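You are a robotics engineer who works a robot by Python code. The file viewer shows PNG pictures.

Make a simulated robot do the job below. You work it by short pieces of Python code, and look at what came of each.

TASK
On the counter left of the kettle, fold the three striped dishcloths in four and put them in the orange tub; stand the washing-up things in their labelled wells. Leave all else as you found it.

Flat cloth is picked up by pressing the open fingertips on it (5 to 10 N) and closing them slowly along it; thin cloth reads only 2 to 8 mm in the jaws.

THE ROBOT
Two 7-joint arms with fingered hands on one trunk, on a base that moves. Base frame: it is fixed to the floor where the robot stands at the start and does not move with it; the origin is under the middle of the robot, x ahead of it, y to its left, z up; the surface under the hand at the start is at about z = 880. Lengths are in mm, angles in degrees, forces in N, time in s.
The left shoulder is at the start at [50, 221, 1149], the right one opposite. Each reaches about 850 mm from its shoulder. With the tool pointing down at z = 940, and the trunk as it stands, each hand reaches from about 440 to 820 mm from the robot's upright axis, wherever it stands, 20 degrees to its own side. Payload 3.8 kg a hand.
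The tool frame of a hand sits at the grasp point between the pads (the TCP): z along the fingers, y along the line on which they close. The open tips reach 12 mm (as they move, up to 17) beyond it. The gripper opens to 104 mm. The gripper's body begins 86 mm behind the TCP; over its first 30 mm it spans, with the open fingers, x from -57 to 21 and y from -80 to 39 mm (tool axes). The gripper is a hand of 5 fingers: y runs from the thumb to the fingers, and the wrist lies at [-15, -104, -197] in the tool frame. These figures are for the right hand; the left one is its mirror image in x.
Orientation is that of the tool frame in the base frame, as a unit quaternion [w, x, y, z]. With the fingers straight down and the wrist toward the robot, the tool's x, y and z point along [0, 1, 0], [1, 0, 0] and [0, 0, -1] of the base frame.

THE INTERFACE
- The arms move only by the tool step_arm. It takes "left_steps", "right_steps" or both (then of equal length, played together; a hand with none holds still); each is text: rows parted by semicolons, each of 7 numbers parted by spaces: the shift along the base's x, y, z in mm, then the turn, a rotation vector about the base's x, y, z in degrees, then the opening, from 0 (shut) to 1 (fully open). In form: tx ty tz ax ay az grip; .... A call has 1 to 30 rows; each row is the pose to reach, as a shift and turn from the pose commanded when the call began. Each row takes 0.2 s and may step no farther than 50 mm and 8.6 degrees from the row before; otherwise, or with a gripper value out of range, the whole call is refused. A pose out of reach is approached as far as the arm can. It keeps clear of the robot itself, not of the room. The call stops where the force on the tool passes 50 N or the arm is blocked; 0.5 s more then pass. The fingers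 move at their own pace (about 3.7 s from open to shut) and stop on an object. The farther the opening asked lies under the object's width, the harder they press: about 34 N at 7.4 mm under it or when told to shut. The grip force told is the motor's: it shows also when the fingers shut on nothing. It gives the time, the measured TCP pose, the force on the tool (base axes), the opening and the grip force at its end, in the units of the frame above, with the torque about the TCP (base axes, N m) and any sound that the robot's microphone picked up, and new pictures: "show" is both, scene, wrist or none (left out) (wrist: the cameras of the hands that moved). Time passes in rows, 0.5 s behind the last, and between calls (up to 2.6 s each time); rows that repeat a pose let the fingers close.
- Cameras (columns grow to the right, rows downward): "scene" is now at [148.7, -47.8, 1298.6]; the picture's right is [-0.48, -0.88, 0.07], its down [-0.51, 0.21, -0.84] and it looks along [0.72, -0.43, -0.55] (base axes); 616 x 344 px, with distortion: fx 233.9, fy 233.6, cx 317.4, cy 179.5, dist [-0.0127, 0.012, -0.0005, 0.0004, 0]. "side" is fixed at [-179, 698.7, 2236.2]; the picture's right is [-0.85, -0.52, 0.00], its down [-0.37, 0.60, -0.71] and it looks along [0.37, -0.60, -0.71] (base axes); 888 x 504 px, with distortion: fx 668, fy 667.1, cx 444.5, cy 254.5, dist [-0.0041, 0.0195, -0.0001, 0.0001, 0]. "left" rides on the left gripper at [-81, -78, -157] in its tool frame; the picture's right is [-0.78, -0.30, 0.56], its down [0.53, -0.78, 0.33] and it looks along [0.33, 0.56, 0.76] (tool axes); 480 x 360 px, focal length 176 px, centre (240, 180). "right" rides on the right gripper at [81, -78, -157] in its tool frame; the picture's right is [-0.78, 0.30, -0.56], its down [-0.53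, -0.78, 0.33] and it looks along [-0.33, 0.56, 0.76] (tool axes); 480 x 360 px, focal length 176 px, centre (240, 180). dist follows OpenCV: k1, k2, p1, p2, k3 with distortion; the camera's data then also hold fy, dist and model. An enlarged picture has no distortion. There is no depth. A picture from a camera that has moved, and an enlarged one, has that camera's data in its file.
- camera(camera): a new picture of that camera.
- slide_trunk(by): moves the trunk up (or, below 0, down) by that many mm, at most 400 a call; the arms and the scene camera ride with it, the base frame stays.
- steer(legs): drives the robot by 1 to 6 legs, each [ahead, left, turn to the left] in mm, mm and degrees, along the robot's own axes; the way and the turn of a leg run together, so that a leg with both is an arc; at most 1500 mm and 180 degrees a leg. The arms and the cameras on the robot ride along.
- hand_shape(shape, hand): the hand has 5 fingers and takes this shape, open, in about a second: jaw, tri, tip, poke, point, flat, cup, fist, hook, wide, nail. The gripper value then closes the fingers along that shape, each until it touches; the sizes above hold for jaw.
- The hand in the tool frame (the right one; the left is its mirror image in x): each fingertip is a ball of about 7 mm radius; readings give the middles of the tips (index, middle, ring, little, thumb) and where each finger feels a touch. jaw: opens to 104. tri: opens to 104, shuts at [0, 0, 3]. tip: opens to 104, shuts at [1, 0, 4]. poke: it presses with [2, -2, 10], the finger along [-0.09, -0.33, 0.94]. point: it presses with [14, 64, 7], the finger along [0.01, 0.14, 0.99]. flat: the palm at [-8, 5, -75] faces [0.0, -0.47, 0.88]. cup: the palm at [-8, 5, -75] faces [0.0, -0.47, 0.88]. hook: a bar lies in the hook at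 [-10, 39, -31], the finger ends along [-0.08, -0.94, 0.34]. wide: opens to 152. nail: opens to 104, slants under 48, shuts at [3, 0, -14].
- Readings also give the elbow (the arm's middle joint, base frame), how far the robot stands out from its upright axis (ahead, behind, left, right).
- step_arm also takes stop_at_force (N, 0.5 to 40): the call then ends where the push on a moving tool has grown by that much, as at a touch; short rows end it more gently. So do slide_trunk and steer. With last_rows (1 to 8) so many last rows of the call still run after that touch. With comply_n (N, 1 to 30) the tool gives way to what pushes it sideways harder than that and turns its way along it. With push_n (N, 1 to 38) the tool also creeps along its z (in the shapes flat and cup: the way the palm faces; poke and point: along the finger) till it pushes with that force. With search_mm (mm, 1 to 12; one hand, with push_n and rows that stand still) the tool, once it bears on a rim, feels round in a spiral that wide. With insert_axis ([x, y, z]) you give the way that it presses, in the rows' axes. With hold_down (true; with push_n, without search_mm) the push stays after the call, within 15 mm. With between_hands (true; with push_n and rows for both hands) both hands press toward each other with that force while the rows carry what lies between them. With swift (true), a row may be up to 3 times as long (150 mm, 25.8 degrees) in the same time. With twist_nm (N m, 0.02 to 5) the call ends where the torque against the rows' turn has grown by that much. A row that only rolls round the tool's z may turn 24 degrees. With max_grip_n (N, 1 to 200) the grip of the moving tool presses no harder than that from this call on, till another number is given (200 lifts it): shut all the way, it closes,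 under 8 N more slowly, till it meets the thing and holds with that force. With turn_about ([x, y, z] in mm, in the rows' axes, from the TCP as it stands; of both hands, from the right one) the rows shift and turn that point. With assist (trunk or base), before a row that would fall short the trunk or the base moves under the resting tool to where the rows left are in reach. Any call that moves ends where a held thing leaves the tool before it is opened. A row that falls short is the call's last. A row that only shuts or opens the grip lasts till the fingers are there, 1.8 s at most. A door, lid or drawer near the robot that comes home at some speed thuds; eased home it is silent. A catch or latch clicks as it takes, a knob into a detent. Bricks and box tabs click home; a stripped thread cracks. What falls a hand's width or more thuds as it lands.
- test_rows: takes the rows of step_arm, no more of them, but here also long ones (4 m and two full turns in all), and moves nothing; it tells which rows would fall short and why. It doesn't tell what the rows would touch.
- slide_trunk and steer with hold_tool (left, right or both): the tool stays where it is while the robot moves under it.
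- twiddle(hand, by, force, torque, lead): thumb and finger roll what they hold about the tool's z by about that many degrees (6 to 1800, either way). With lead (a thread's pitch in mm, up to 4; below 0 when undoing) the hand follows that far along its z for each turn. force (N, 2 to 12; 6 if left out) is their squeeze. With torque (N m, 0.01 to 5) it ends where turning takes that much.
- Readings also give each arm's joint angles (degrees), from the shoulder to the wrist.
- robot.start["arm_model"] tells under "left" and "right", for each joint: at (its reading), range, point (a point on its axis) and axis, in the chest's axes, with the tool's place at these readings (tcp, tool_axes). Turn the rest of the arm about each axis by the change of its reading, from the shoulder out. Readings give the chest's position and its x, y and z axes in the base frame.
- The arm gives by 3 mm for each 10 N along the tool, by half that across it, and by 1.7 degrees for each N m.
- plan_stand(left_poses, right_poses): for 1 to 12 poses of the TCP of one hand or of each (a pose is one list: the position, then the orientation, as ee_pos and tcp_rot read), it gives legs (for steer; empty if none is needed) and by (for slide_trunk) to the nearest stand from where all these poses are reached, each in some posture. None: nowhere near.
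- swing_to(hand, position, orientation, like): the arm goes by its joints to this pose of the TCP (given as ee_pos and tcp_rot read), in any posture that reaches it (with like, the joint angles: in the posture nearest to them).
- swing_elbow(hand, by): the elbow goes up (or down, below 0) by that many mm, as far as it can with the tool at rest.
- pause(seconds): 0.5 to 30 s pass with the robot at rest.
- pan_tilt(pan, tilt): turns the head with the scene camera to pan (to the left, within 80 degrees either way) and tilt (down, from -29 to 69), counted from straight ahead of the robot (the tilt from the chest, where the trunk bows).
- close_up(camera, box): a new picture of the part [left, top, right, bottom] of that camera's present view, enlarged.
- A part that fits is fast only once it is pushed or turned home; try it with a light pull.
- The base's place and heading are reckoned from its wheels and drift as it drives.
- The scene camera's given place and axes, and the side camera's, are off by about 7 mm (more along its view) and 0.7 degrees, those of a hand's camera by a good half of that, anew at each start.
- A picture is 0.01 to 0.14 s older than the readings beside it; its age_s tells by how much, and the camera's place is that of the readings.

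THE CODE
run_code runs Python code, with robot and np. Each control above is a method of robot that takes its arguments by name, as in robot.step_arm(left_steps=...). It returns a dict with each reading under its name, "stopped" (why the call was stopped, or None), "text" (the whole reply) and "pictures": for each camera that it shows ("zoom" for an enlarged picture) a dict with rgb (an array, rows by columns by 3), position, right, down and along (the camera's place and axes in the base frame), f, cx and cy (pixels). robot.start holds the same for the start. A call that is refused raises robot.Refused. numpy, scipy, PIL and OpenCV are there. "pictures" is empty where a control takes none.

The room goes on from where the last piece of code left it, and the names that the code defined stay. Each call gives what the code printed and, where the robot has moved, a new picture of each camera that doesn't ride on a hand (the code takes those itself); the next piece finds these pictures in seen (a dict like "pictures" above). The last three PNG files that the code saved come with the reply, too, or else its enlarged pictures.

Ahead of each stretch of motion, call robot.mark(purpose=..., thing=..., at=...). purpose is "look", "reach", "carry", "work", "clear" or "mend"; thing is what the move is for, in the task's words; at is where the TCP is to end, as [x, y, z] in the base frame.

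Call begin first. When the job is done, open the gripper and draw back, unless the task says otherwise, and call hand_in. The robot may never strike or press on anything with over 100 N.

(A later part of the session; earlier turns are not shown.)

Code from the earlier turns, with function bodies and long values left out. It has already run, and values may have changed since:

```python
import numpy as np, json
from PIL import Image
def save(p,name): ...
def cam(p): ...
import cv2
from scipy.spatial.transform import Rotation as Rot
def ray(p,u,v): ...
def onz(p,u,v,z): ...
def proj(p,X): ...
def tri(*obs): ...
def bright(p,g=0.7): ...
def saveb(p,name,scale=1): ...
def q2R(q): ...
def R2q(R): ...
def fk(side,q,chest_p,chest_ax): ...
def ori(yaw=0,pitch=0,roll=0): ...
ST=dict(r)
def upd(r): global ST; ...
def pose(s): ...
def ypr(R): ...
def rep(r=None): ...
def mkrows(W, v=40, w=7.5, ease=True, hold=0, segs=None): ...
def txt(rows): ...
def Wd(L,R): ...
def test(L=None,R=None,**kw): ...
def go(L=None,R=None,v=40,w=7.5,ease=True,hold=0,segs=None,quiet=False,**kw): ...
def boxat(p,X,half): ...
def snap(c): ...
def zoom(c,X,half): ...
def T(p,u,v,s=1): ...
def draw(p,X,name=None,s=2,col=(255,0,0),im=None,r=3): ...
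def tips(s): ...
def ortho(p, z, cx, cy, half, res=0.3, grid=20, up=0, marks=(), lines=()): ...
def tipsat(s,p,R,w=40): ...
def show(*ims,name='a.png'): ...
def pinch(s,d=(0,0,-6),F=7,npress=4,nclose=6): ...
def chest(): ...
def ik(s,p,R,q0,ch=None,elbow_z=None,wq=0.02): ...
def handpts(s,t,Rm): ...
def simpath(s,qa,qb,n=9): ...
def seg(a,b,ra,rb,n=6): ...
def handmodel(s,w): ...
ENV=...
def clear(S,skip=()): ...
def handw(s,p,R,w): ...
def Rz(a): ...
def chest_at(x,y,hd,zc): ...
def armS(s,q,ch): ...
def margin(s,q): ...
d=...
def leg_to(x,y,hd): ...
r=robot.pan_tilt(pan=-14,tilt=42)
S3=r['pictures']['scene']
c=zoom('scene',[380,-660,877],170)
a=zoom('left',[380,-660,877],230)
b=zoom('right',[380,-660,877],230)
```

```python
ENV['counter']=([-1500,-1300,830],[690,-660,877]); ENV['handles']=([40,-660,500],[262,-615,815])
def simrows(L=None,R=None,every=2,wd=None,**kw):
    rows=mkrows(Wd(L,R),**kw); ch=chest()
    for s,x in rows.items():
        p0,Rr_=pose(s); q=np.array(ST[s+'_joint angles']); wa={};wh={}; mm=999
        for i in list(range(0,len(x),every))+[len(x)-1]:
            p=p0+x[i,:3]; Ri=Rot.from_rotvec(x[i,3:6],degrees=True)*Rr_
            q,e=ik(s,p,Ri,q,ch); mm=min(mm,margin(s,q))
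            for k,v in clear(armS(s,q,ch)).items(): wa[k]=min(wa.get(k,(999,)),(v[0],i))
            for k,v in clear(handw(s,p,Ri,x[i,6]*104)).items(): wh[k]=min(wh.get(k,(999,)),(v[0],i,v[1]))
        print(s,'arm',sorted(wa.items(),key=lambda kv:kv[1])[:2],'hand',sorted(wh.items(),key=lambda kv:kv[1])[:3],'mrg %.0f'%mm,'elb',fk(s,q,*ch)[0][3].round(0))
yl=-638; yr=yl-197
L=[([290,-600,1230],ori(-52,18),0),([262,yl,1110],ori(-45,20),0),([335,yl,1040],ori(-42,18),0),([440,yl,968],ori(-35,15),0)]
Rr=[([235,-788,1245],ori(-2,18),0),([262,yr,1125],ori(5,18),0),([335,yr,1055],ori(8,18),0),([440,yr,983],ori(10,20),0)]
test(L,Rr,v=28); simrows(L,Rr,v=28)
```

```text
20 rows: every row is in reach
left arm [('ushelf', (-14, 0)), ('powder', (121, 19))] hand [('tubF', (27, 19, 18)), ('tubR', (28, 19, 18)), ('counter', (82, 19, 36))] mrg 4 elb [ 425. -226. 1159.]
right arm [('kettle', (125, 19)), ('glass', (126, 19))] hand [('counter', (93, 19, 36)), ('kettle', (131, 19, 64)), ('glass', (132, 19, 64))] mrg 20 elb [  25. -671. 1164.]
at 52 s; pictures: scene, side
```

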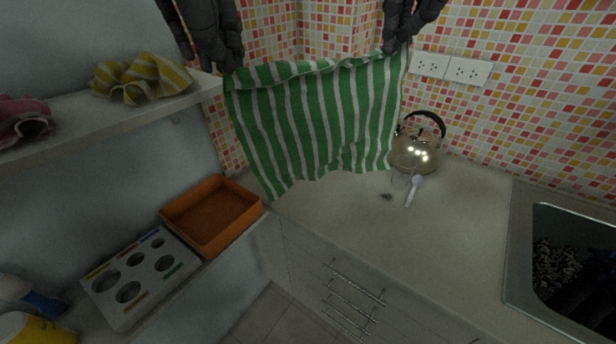

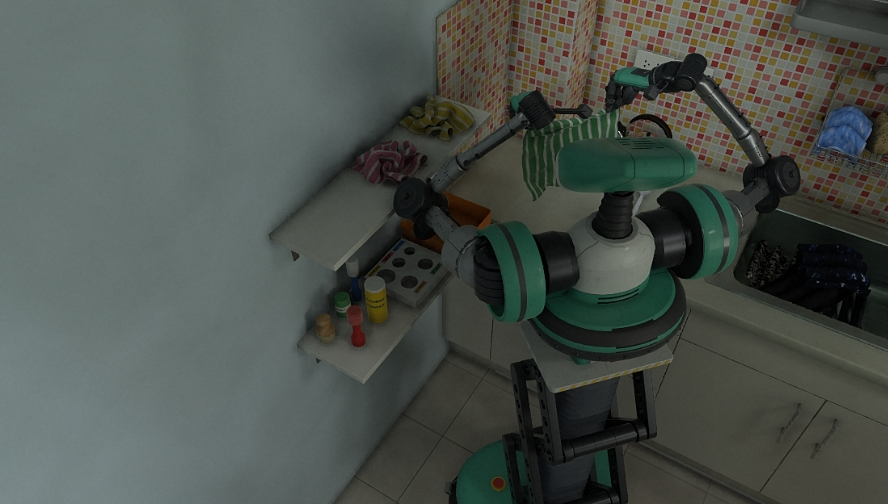

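```python
L=[([290,-585,1320],ori(-56,22),0),([262,-622,1220],ori(-50,22),0),([262,yl,1110],ori(-45,20),0),([335,yl,1040],ori(-42,18),0),([435,yl,970],ori(-35,15),0)]
Rr=[([200,-760,1335],ori(-8,18),0),([228,-815,1235],ori(0,18),0),([262,yr,1125],ori(5,18),0),([335,yr,1055],ori(8,18),0),([435,yr,985],ori(10,20),0)]
if test(L,Rr,v=28):
    simrows(L,Rr,v=28)
    robot.mark(purpose='carry',thing='green striped dishcloth',at=[435,yr,985])
    r=go(L,Rr,v=28)
    def views(X,hs=170,hd=190,hh=None):
        global a,b,c,d
        c=zoom('scene',X,hs); d=zoom('side',X,hd)
        if hh: a=zoom('left',X,hh); b=zoom('right',X,hh)
        else: a=snap('left'); b=snap('right')
        show(cv2.resize(bright(c),None,fx=1.5,fy=1.5,interpolation=cv2.INTER_CUBIC),bright(d)); show(draw(a,tips('left')),draw(b,tips('right')),name='b.png')
    views([370,-740,910])
```

```text
21 rows: every row is in reach
left arm [('ushelf', (-10, 0)), ('powder', (125, 20))] hand [('tubF', (31, 20, 18)), ('tubR', (32, 20, 18)), ('counter', (84, 20, 36))] mrg 3 elb [ 426. -229. 1165.]
right arm [('kettle', (125, 20)), ('glass', (126, 20))] hand [('counter', (95, 20, 36)), ('kettle', (131, 20, 64)), ('glass', (132, 20, 64))] mrg 20 elb [  19. -673. 1160.]
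  | left joints allow a turn about the tool's z of: [70.0, -100.0]
  | right joints allow a turn about the tool's z of: [140.0, -10.0]
L [ 435.5 -637.4  970.1] ypr [-34.8  15.   -0.1] F [-0.2, -0.8, 0.0] w 1.9 gf 33.4 elb [444.1, -249.0, 1232.1] q [78, 17, -103, 91, 23, -75, 99]
R [ 434.2 -834.9  984.7] ypr [ 9.9 19.8 -0.3] F [0.5, 0.4, 0.4] w 0.0 gf 33.8 elb [16.8, -672.9, 1158.9] q [55, 23, -35, 46, 88, -53, -62]
t 56.9 base [40.0, -267.3, -41.4] trunk [-372.0, 84.0] chest [20.3, -249.9, 1302.4]
at 57 s; pictures: scene, side, a.png, b.png
```

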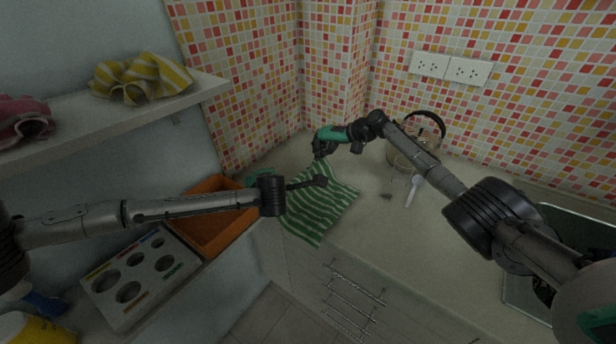

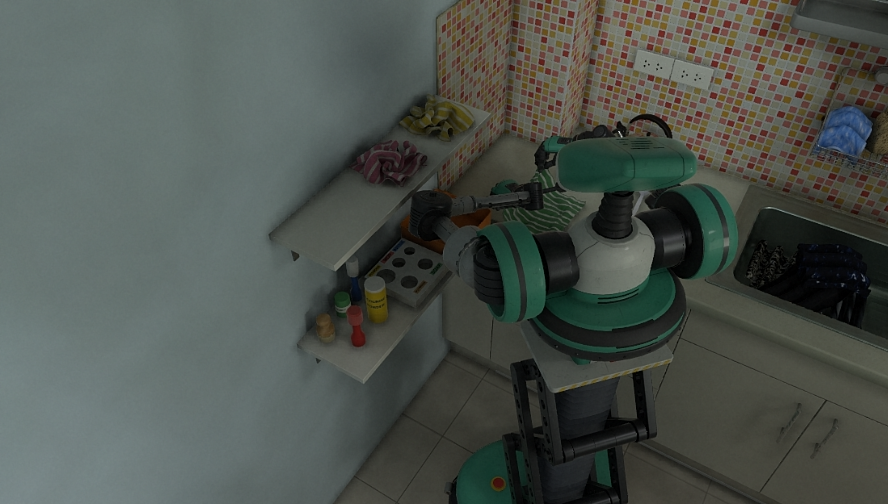

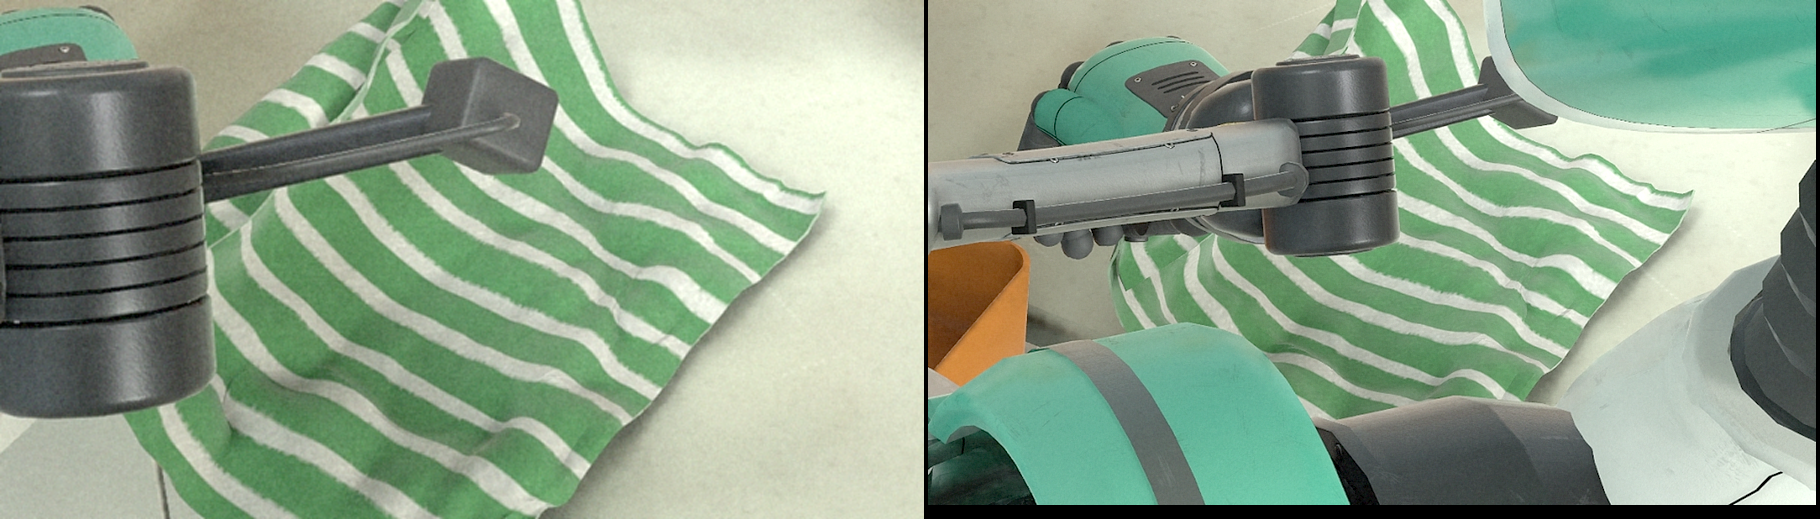

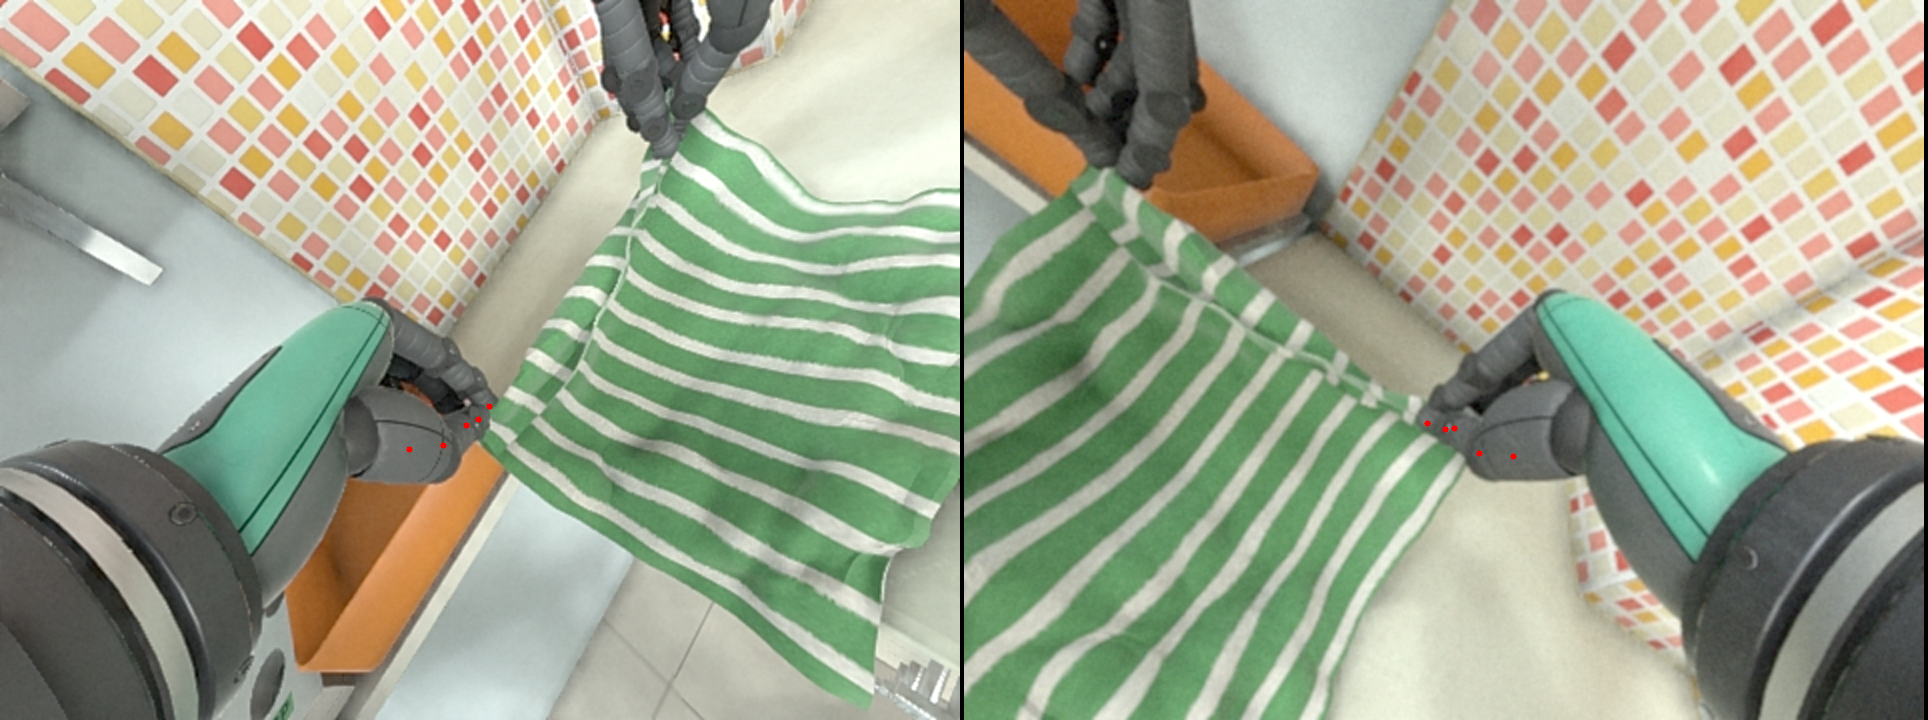

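```python
S=snap('scene'); c=zoom('scene',[340,-740,880],220)
show(ortho(c,880,360,-740,160,res=0.5,up=-90),ortho(a,880,360,-740,160,res=0.5,up=-90),ortho(b,880,360,-740,160,res=0.5,up=-90))
show(ortho(d,880,360,-740,160,res=0.5,up=-90),draw(c,tips('right'),s=1.6),name='b.png')
```

```text
at 60 s; pictures: a.png, b.png
```

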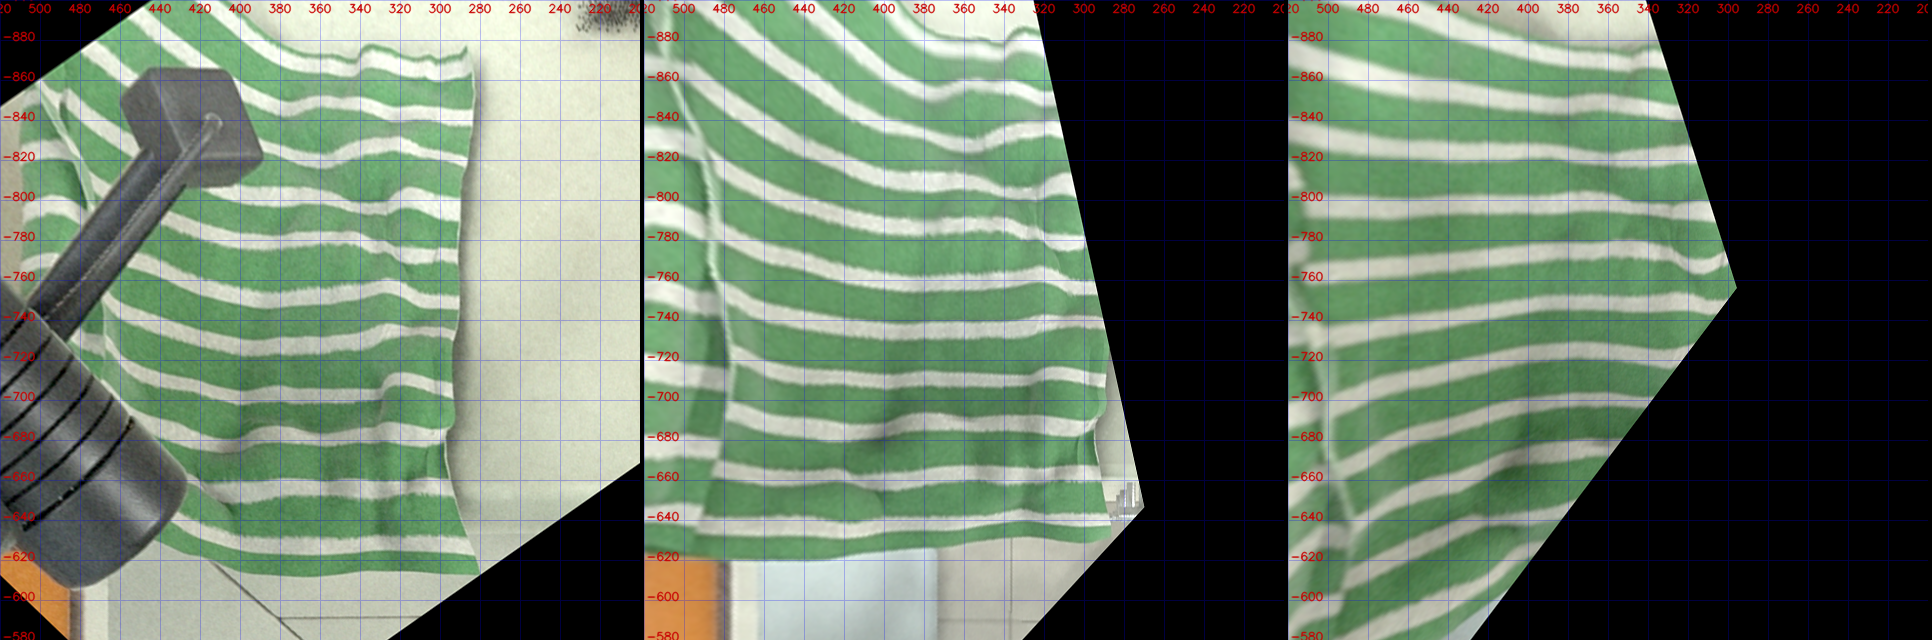

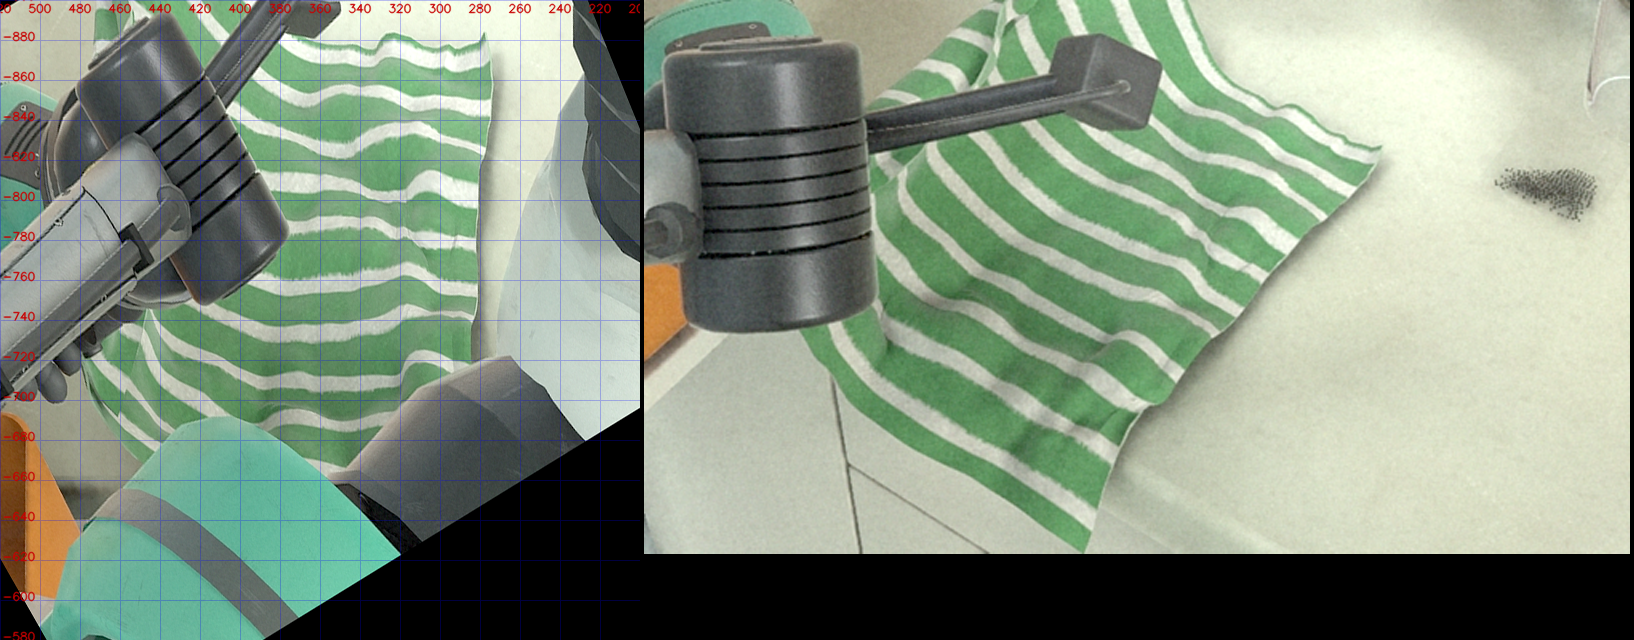

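```python
L=[([405,yl,966],ori(-32,12),0),([365,yl,955],ori(-27,8),0),([332,yl,930],ori(-22,3),0),([323,yl,910],ori(-20,2),0),([323,yl,900],ori(-20,2),0)]
Rr=[([398,yr-1,983],ori(10,22),0),([352,yr-1,966],ori(10,26),0),([318,yr-1,935],ori(10,31),0),([307,yr-1,914],ori(10,34),0),([305,yr-1,906],ori(10,35),0)]
if test(L,Rr,v=18):
    simrows(L,Rr,v=18)
    robot.mark(purpose='work',thing='green striped dishcloth',at=[305,yr,906])
    r=go(L,Rr,v=18)
    views([350,-750,890])
```

```text
11 rows: every row is in reach
left arm [('ushelf', (2, 0)), ('wall', (180, 0))] hand [('counter', (16, 10, 0)), ('tubF', (34, 0, 18)), ('tubR', (35, 0, 18))] mrg 23 elb [ 376. -308. 1182.]
right arm [('glass', (28, 10)), ('counter', (83, 10))] hand [('counter', (14, 10, 36)), ('glass', (26, 10, 63)), ('kettle', (123, 10, 64))] mrg 46 elb [ -94. -641. 1086.]
  | left joints allow a turn about the tool's z of: [80.0, -50.0]
  | right joints allow a turn about the tool's z of: [30.0, -40.0]
L [ 322.8 -638.2  900.1] ypr [-20.1   1.7   0.2] F [-0.1, -0.3, 0.0] w 1.6 gf 33.7 elb [376.8, -308.9, 1184.0] q [69, 0, -100, 78, 32, -88, 109]
R [ 305.1 -835.4  906.7] ypr [10.2 35.  -0.1] F [0.8, 0.0, 0.7] w 0.0 gf 34.0 elb [-97.0, -643.0, 1087.0] q [26, 33, -16, 59, 112, -55, -89]
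t 62.7 base [40.0, -267.3, -41.4] trunk [-372.0, 84.0] chest [20.3, -249.9, 1301.5]
at 63 s; pictures: scene, side, a.png, b.png
```

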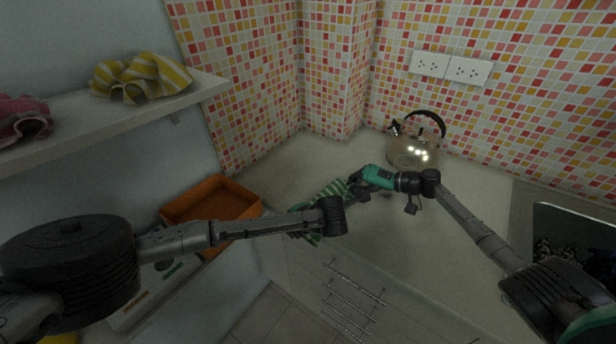

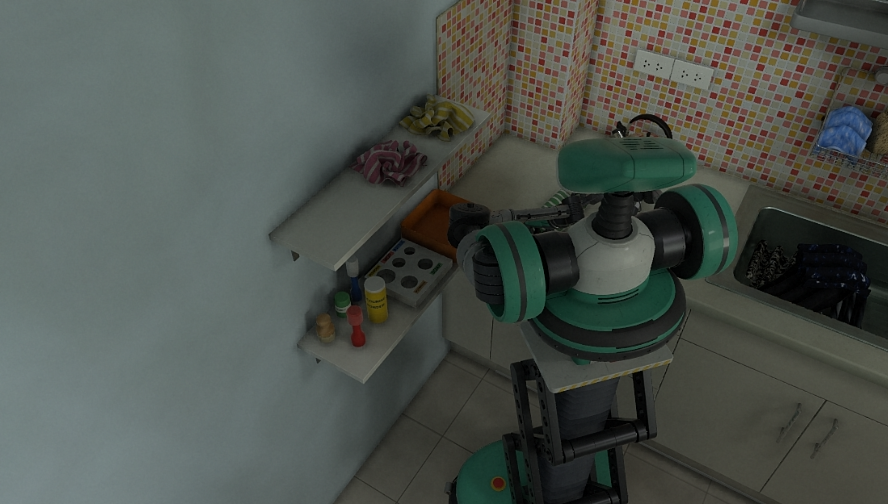

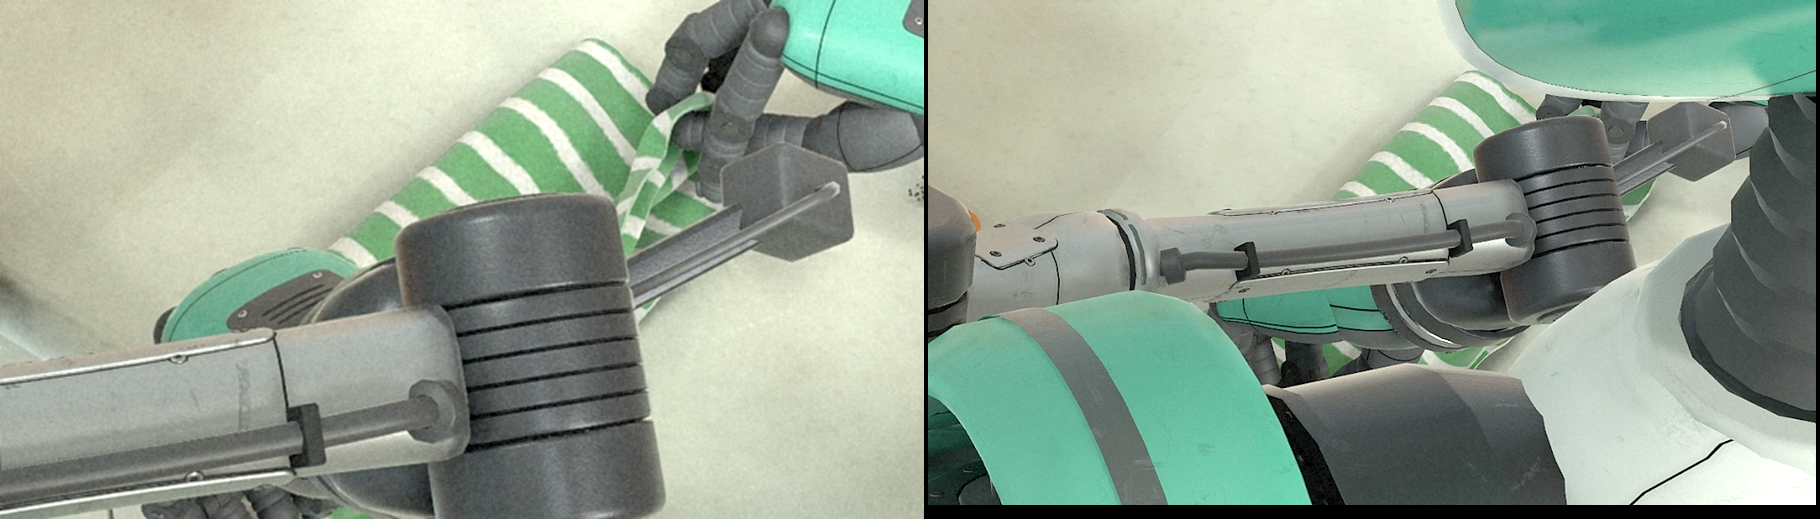

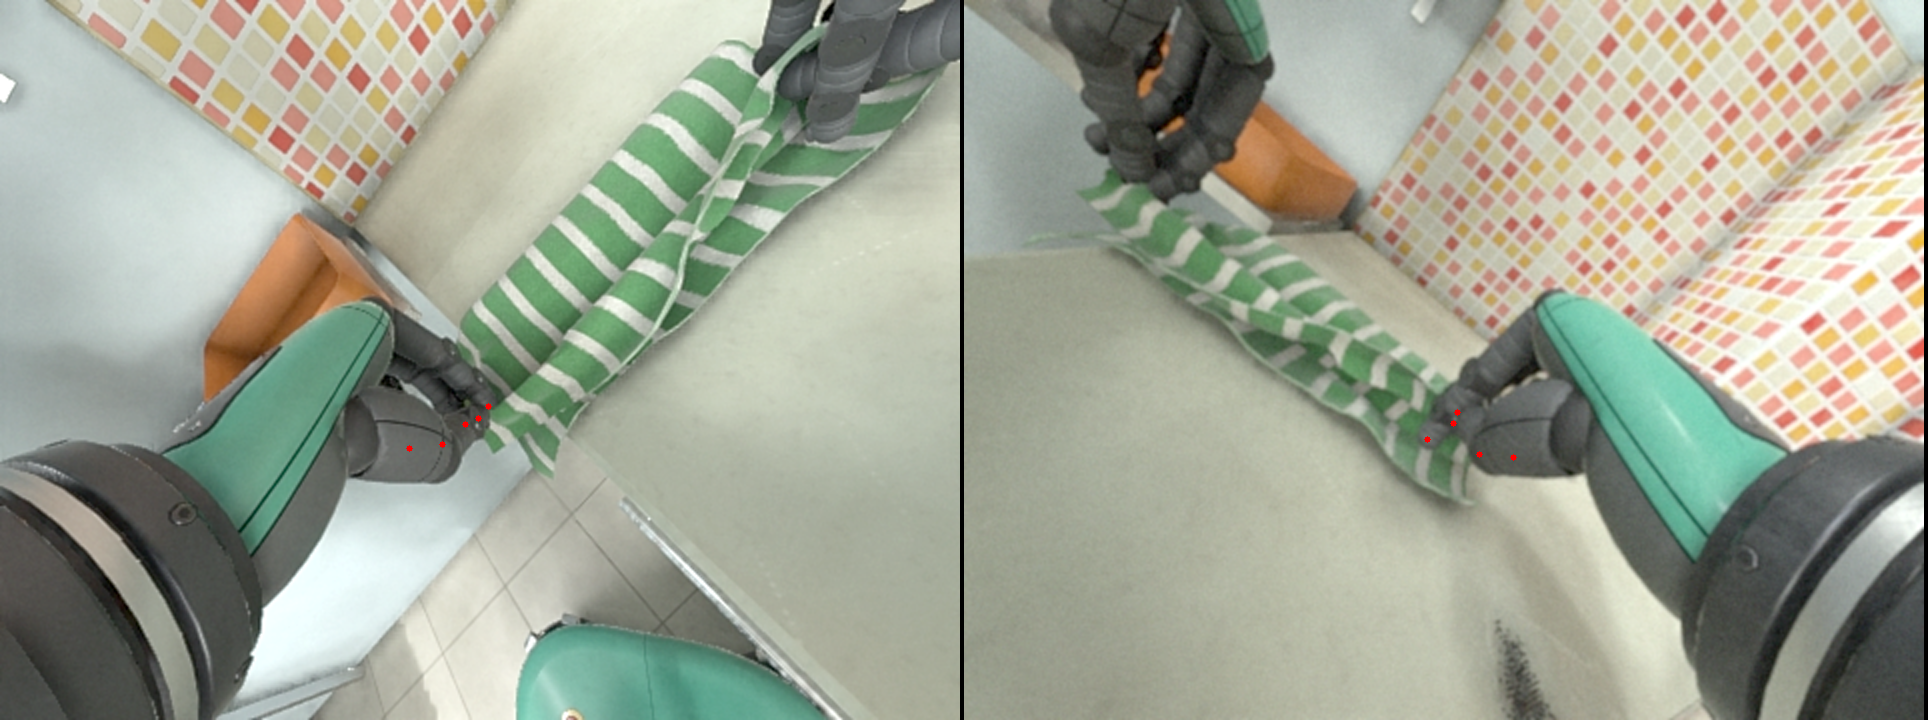

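```python
print(ST['right_fingertips'])
a2=zoom('left',[340,-760,890],150)
show(ortho(a,885,350,-750,150,res=0.4,up=-90),ortho(a,900,350,-750,150,res=0.4,up=-90))
e=zoom('left',pose('right')[0],60); f=zoom('scene',pose('right')[0],70)
show(draw(e,tips('right'),s=1.8),draw(f,tips('right'),s=1.6),name='b.png')
e2=zoom('right',pose('left')[0],80); f2=zoom('left',pose('left')[0],70)
show(draw(e2,tips('left'),s=1.8),draw(f2,tips('left'),s=1.8),name='c.png')
```

```text
[[5.1, -10.2, -0.8], [-12.4, 11.4, 9.4], [-27.1, -2.8, -2.7], [-42.7, 1.5, -12.4], [-5.5, 11.3, -3.7]]
at 63 s; pictures: a.png, b.png, c.png
```

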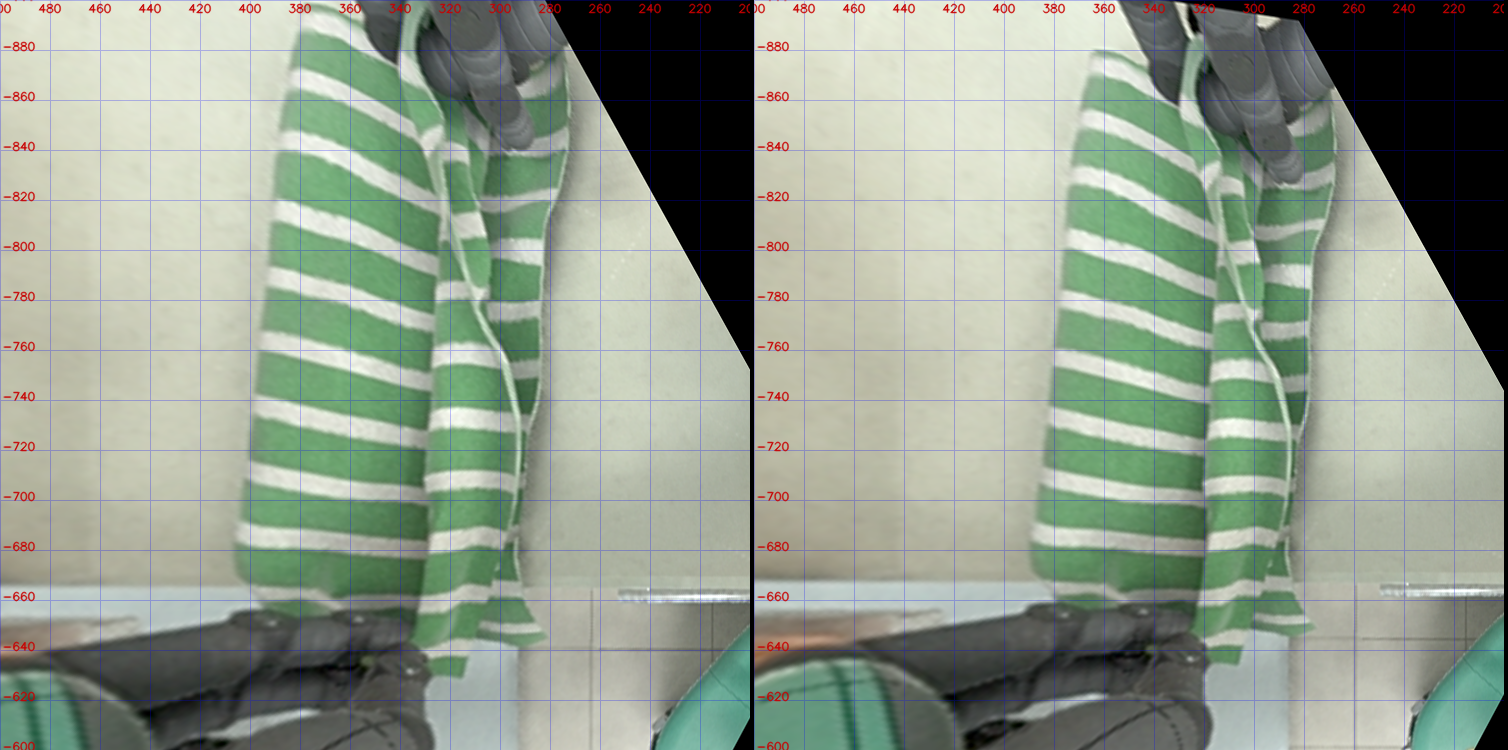

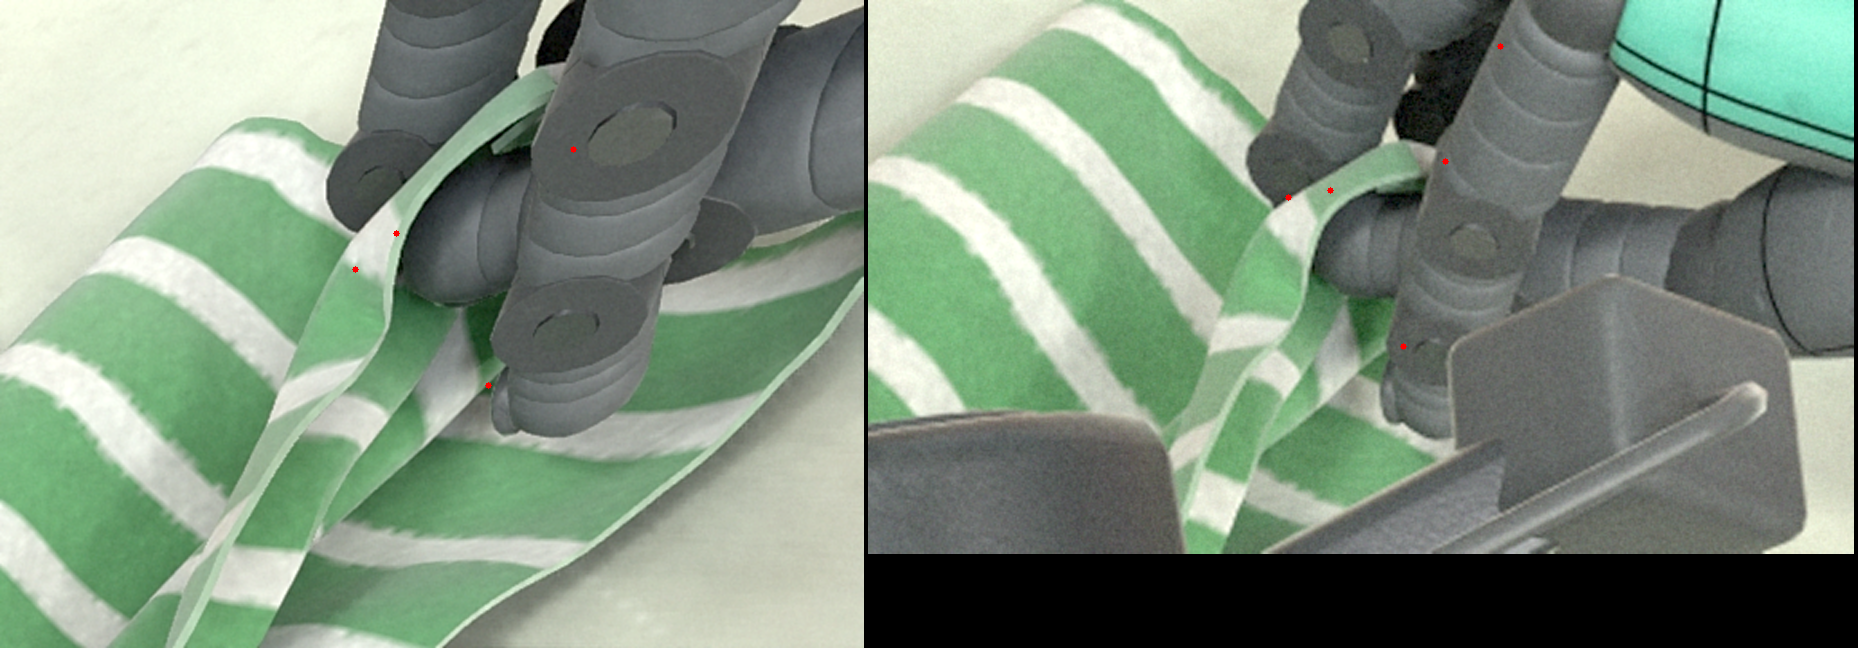

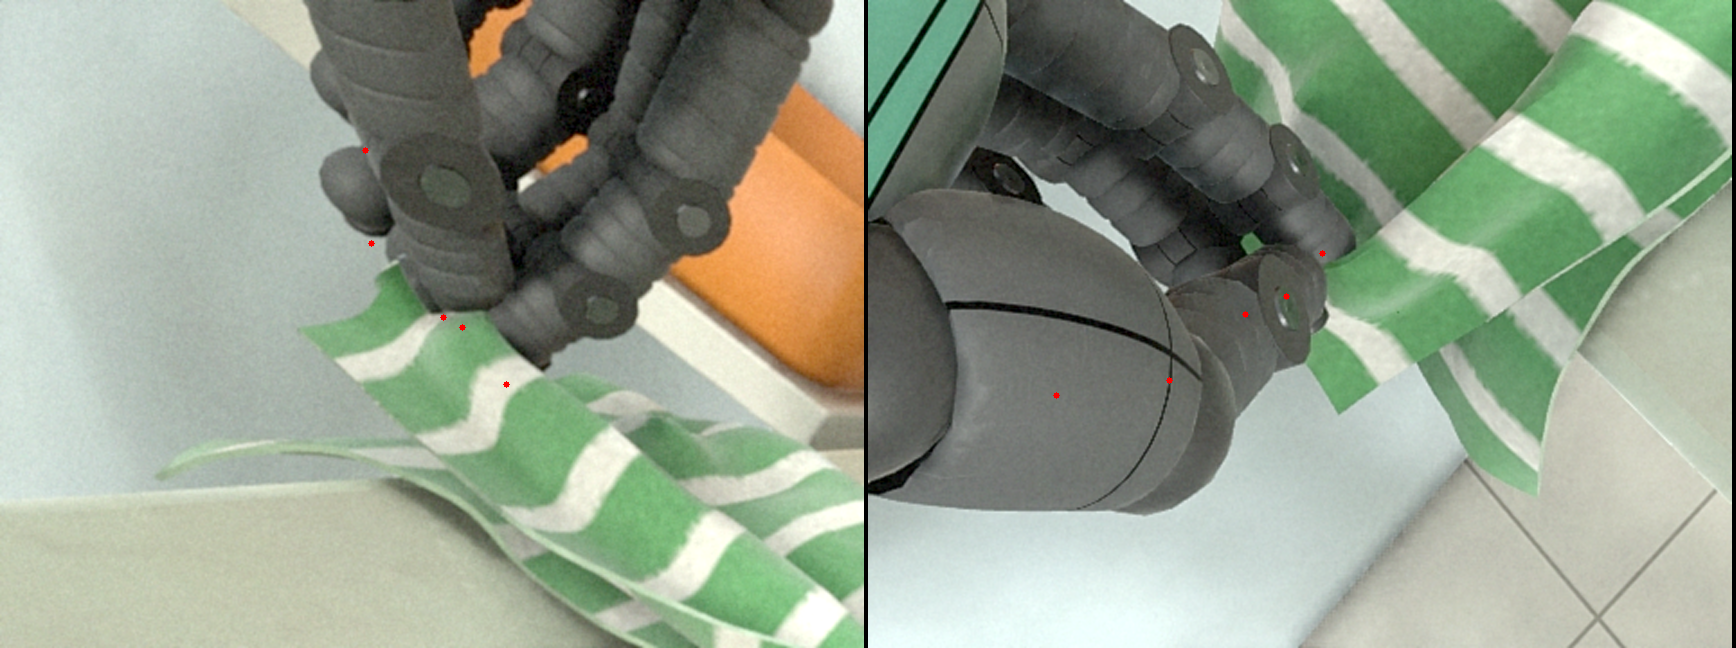

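```python
L=[([320,yl,897],ori(-20,2),0.12),([316,yl+2,903],ori(-20,2),0.22),([318,-615,945],ori(-32,12),0.34),([335,-575,955],ori(-55,30),0.42)]
Rr=[([296,yr-1,905],ori(10,35),0.10),([278,yr,908],ori(10,35),0.18),([255,-820,950],ori(6,30),0.3),([245,-810,1010],ori(5,20),0.34)]
sg=[2.5,2,2.5,3]
if test(L,Rr,v=22,segs=sg):
    simrows(L,Rr,v=22,segs=sg)
    robot.mark(purpose='clear',thing='green striped dishcloth',at=[335,-575,955])
    r=go(L,Rr,v=22,segs=sg)
    views([345,-750,890])
    show(ortho(c,883,350,-750,150,res=0.47,up=-90),ortho(a,883,350,-750,150,res=0.47,up=-90),ortho(b,883,350,-750,150,res=0.47,up=-90),name='c.png')
```

```text
12 rows: every row is in reach
left arm [('ushelf', (-14, 11)), ('brk1', (162, 11))] hand [('counter', (13, 2, 0)), ('handles', (83, 2, 36)), ('tubF', (97, 11, 27))] mrg 22 elb [ 457. -225. 1234.]
right arm [('glass', (29, 0)), ('counter', (82, 2))] hand [('counter', (10, 2, 36)), ('glass', (26, 0, 63)), ('kettle', (123, 0, 64))] mrg 47 elb [-202. -672. 1153.]
  | left joints allow a turn about the tool's z of: [350.0, -90.0]
  | right joints allow a turn about the tool's z of: [190.0, -140.0]
L [ 334.8 -574.8  954.6] ypr [-54.9  30.   -0.4] F [-0.1, -0.2, 0.2] w 40.3 gf 0.1 elb [458.1, -224.0, 1234.0] q [81, 22, -122, 116, -7, -79, 115]
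R [ 245.3 -810.6 1009.8] ypr [ 5.  20.1  0.3] F [0.4, 0.0, -0.1] w 34.9 gf 0.0 elb [-202.9, -675.2, 1157.9] q [18, 59, -20, 96, 98, -46, -45]
t 65.6 base [40.0, -267.3, -41.4] trunk [-372.0, 84.0] chest [20.2, -249.7, 1301.7]
at 66 s; pictures: scene, side, a.png, b.png, c.png
```

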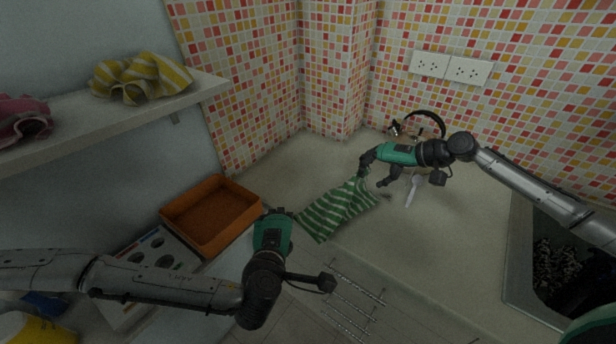

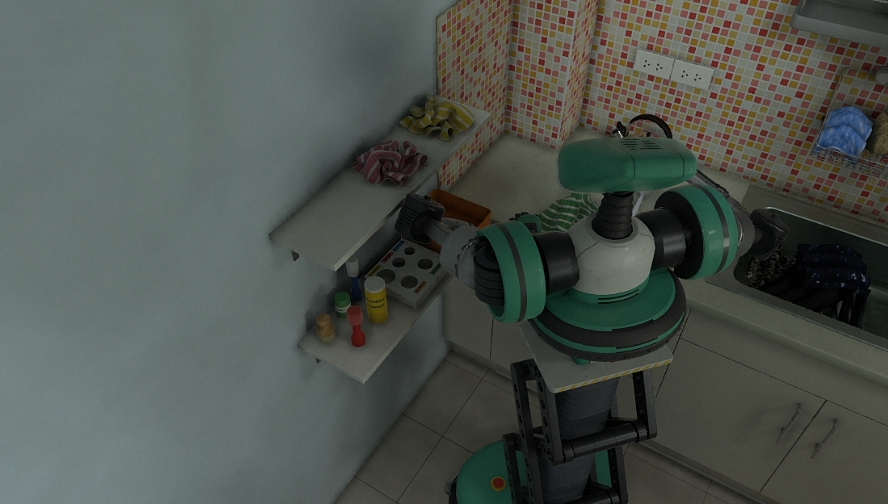

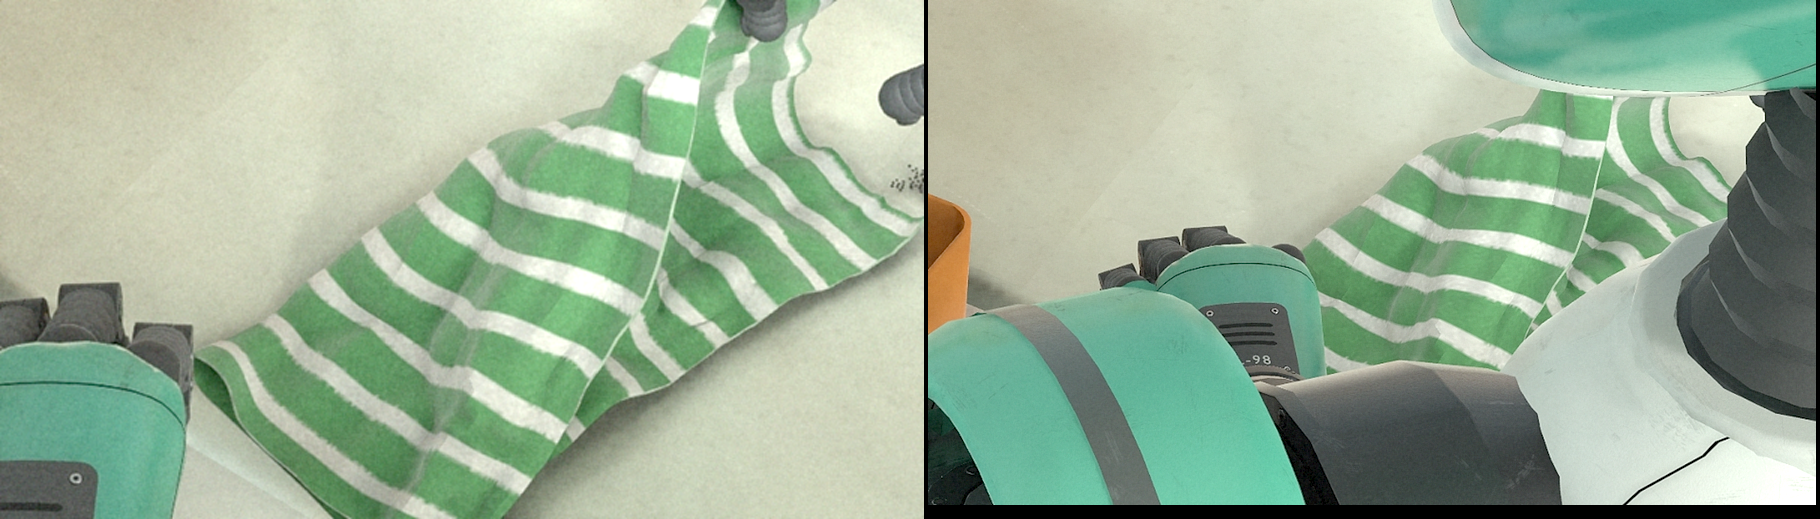

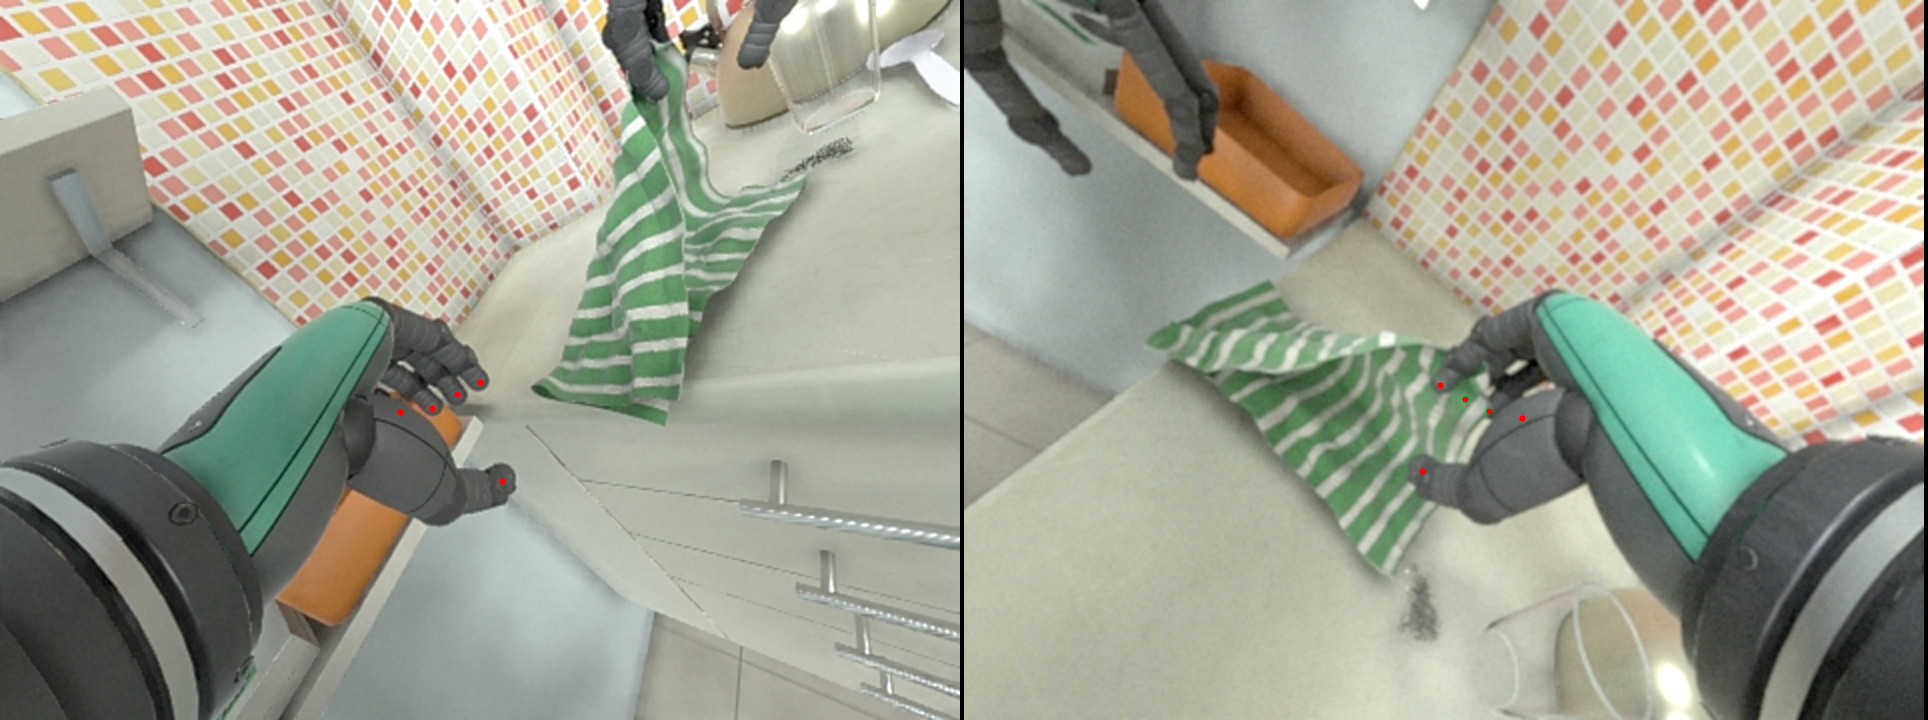

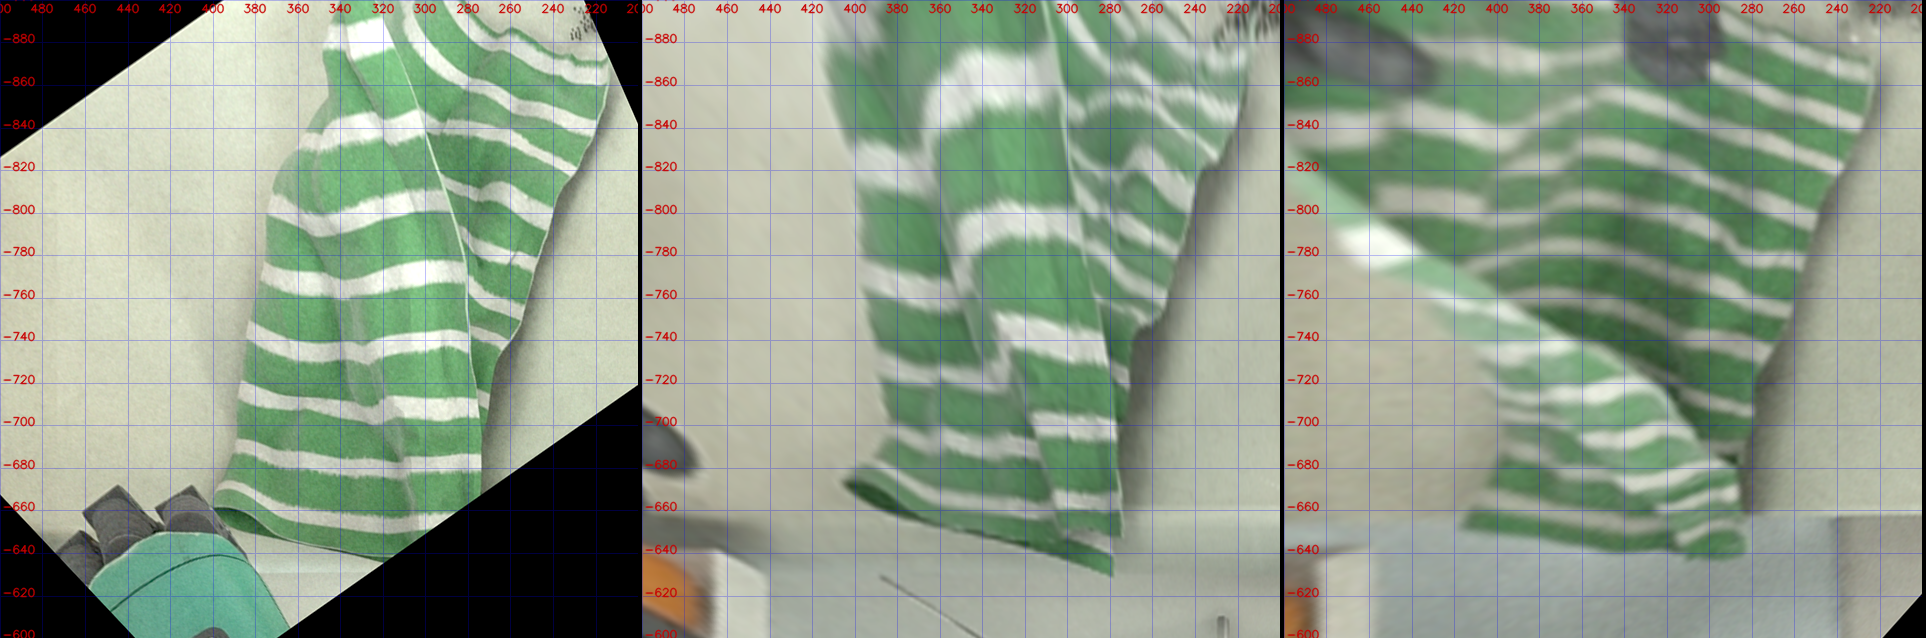

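```python
print(ST['right_fingertips'])
P=tips('right')[:2].mean(0)
e=zoom('left',P,70); f=zoom('scene',P,70); g_=zoom('right',P,50)
show(draw(e,tips('right'),s=1.8),draw(f,tips('right'),s=1.6))
h=zoom('scene',[260,-850,900],150)
show(draw(g_,tips('right'),s=1.8),draw(h,tips('right'),s=1.6),name='b.png')
k=zoom('side',pose('left')[0]*0+ST['left_elbow'],130); saveb(k,'c.png')
```

```text
[[6.7, 24.5, 4.2], [-11.5, 25.3, 3.6], [-27.5, 25.4, 0.0], [-43.3, 26.4, -12.1], [0.3, -25.3, 2.5]]
at 71 s; pictures: a.png, b.png, c.png
```

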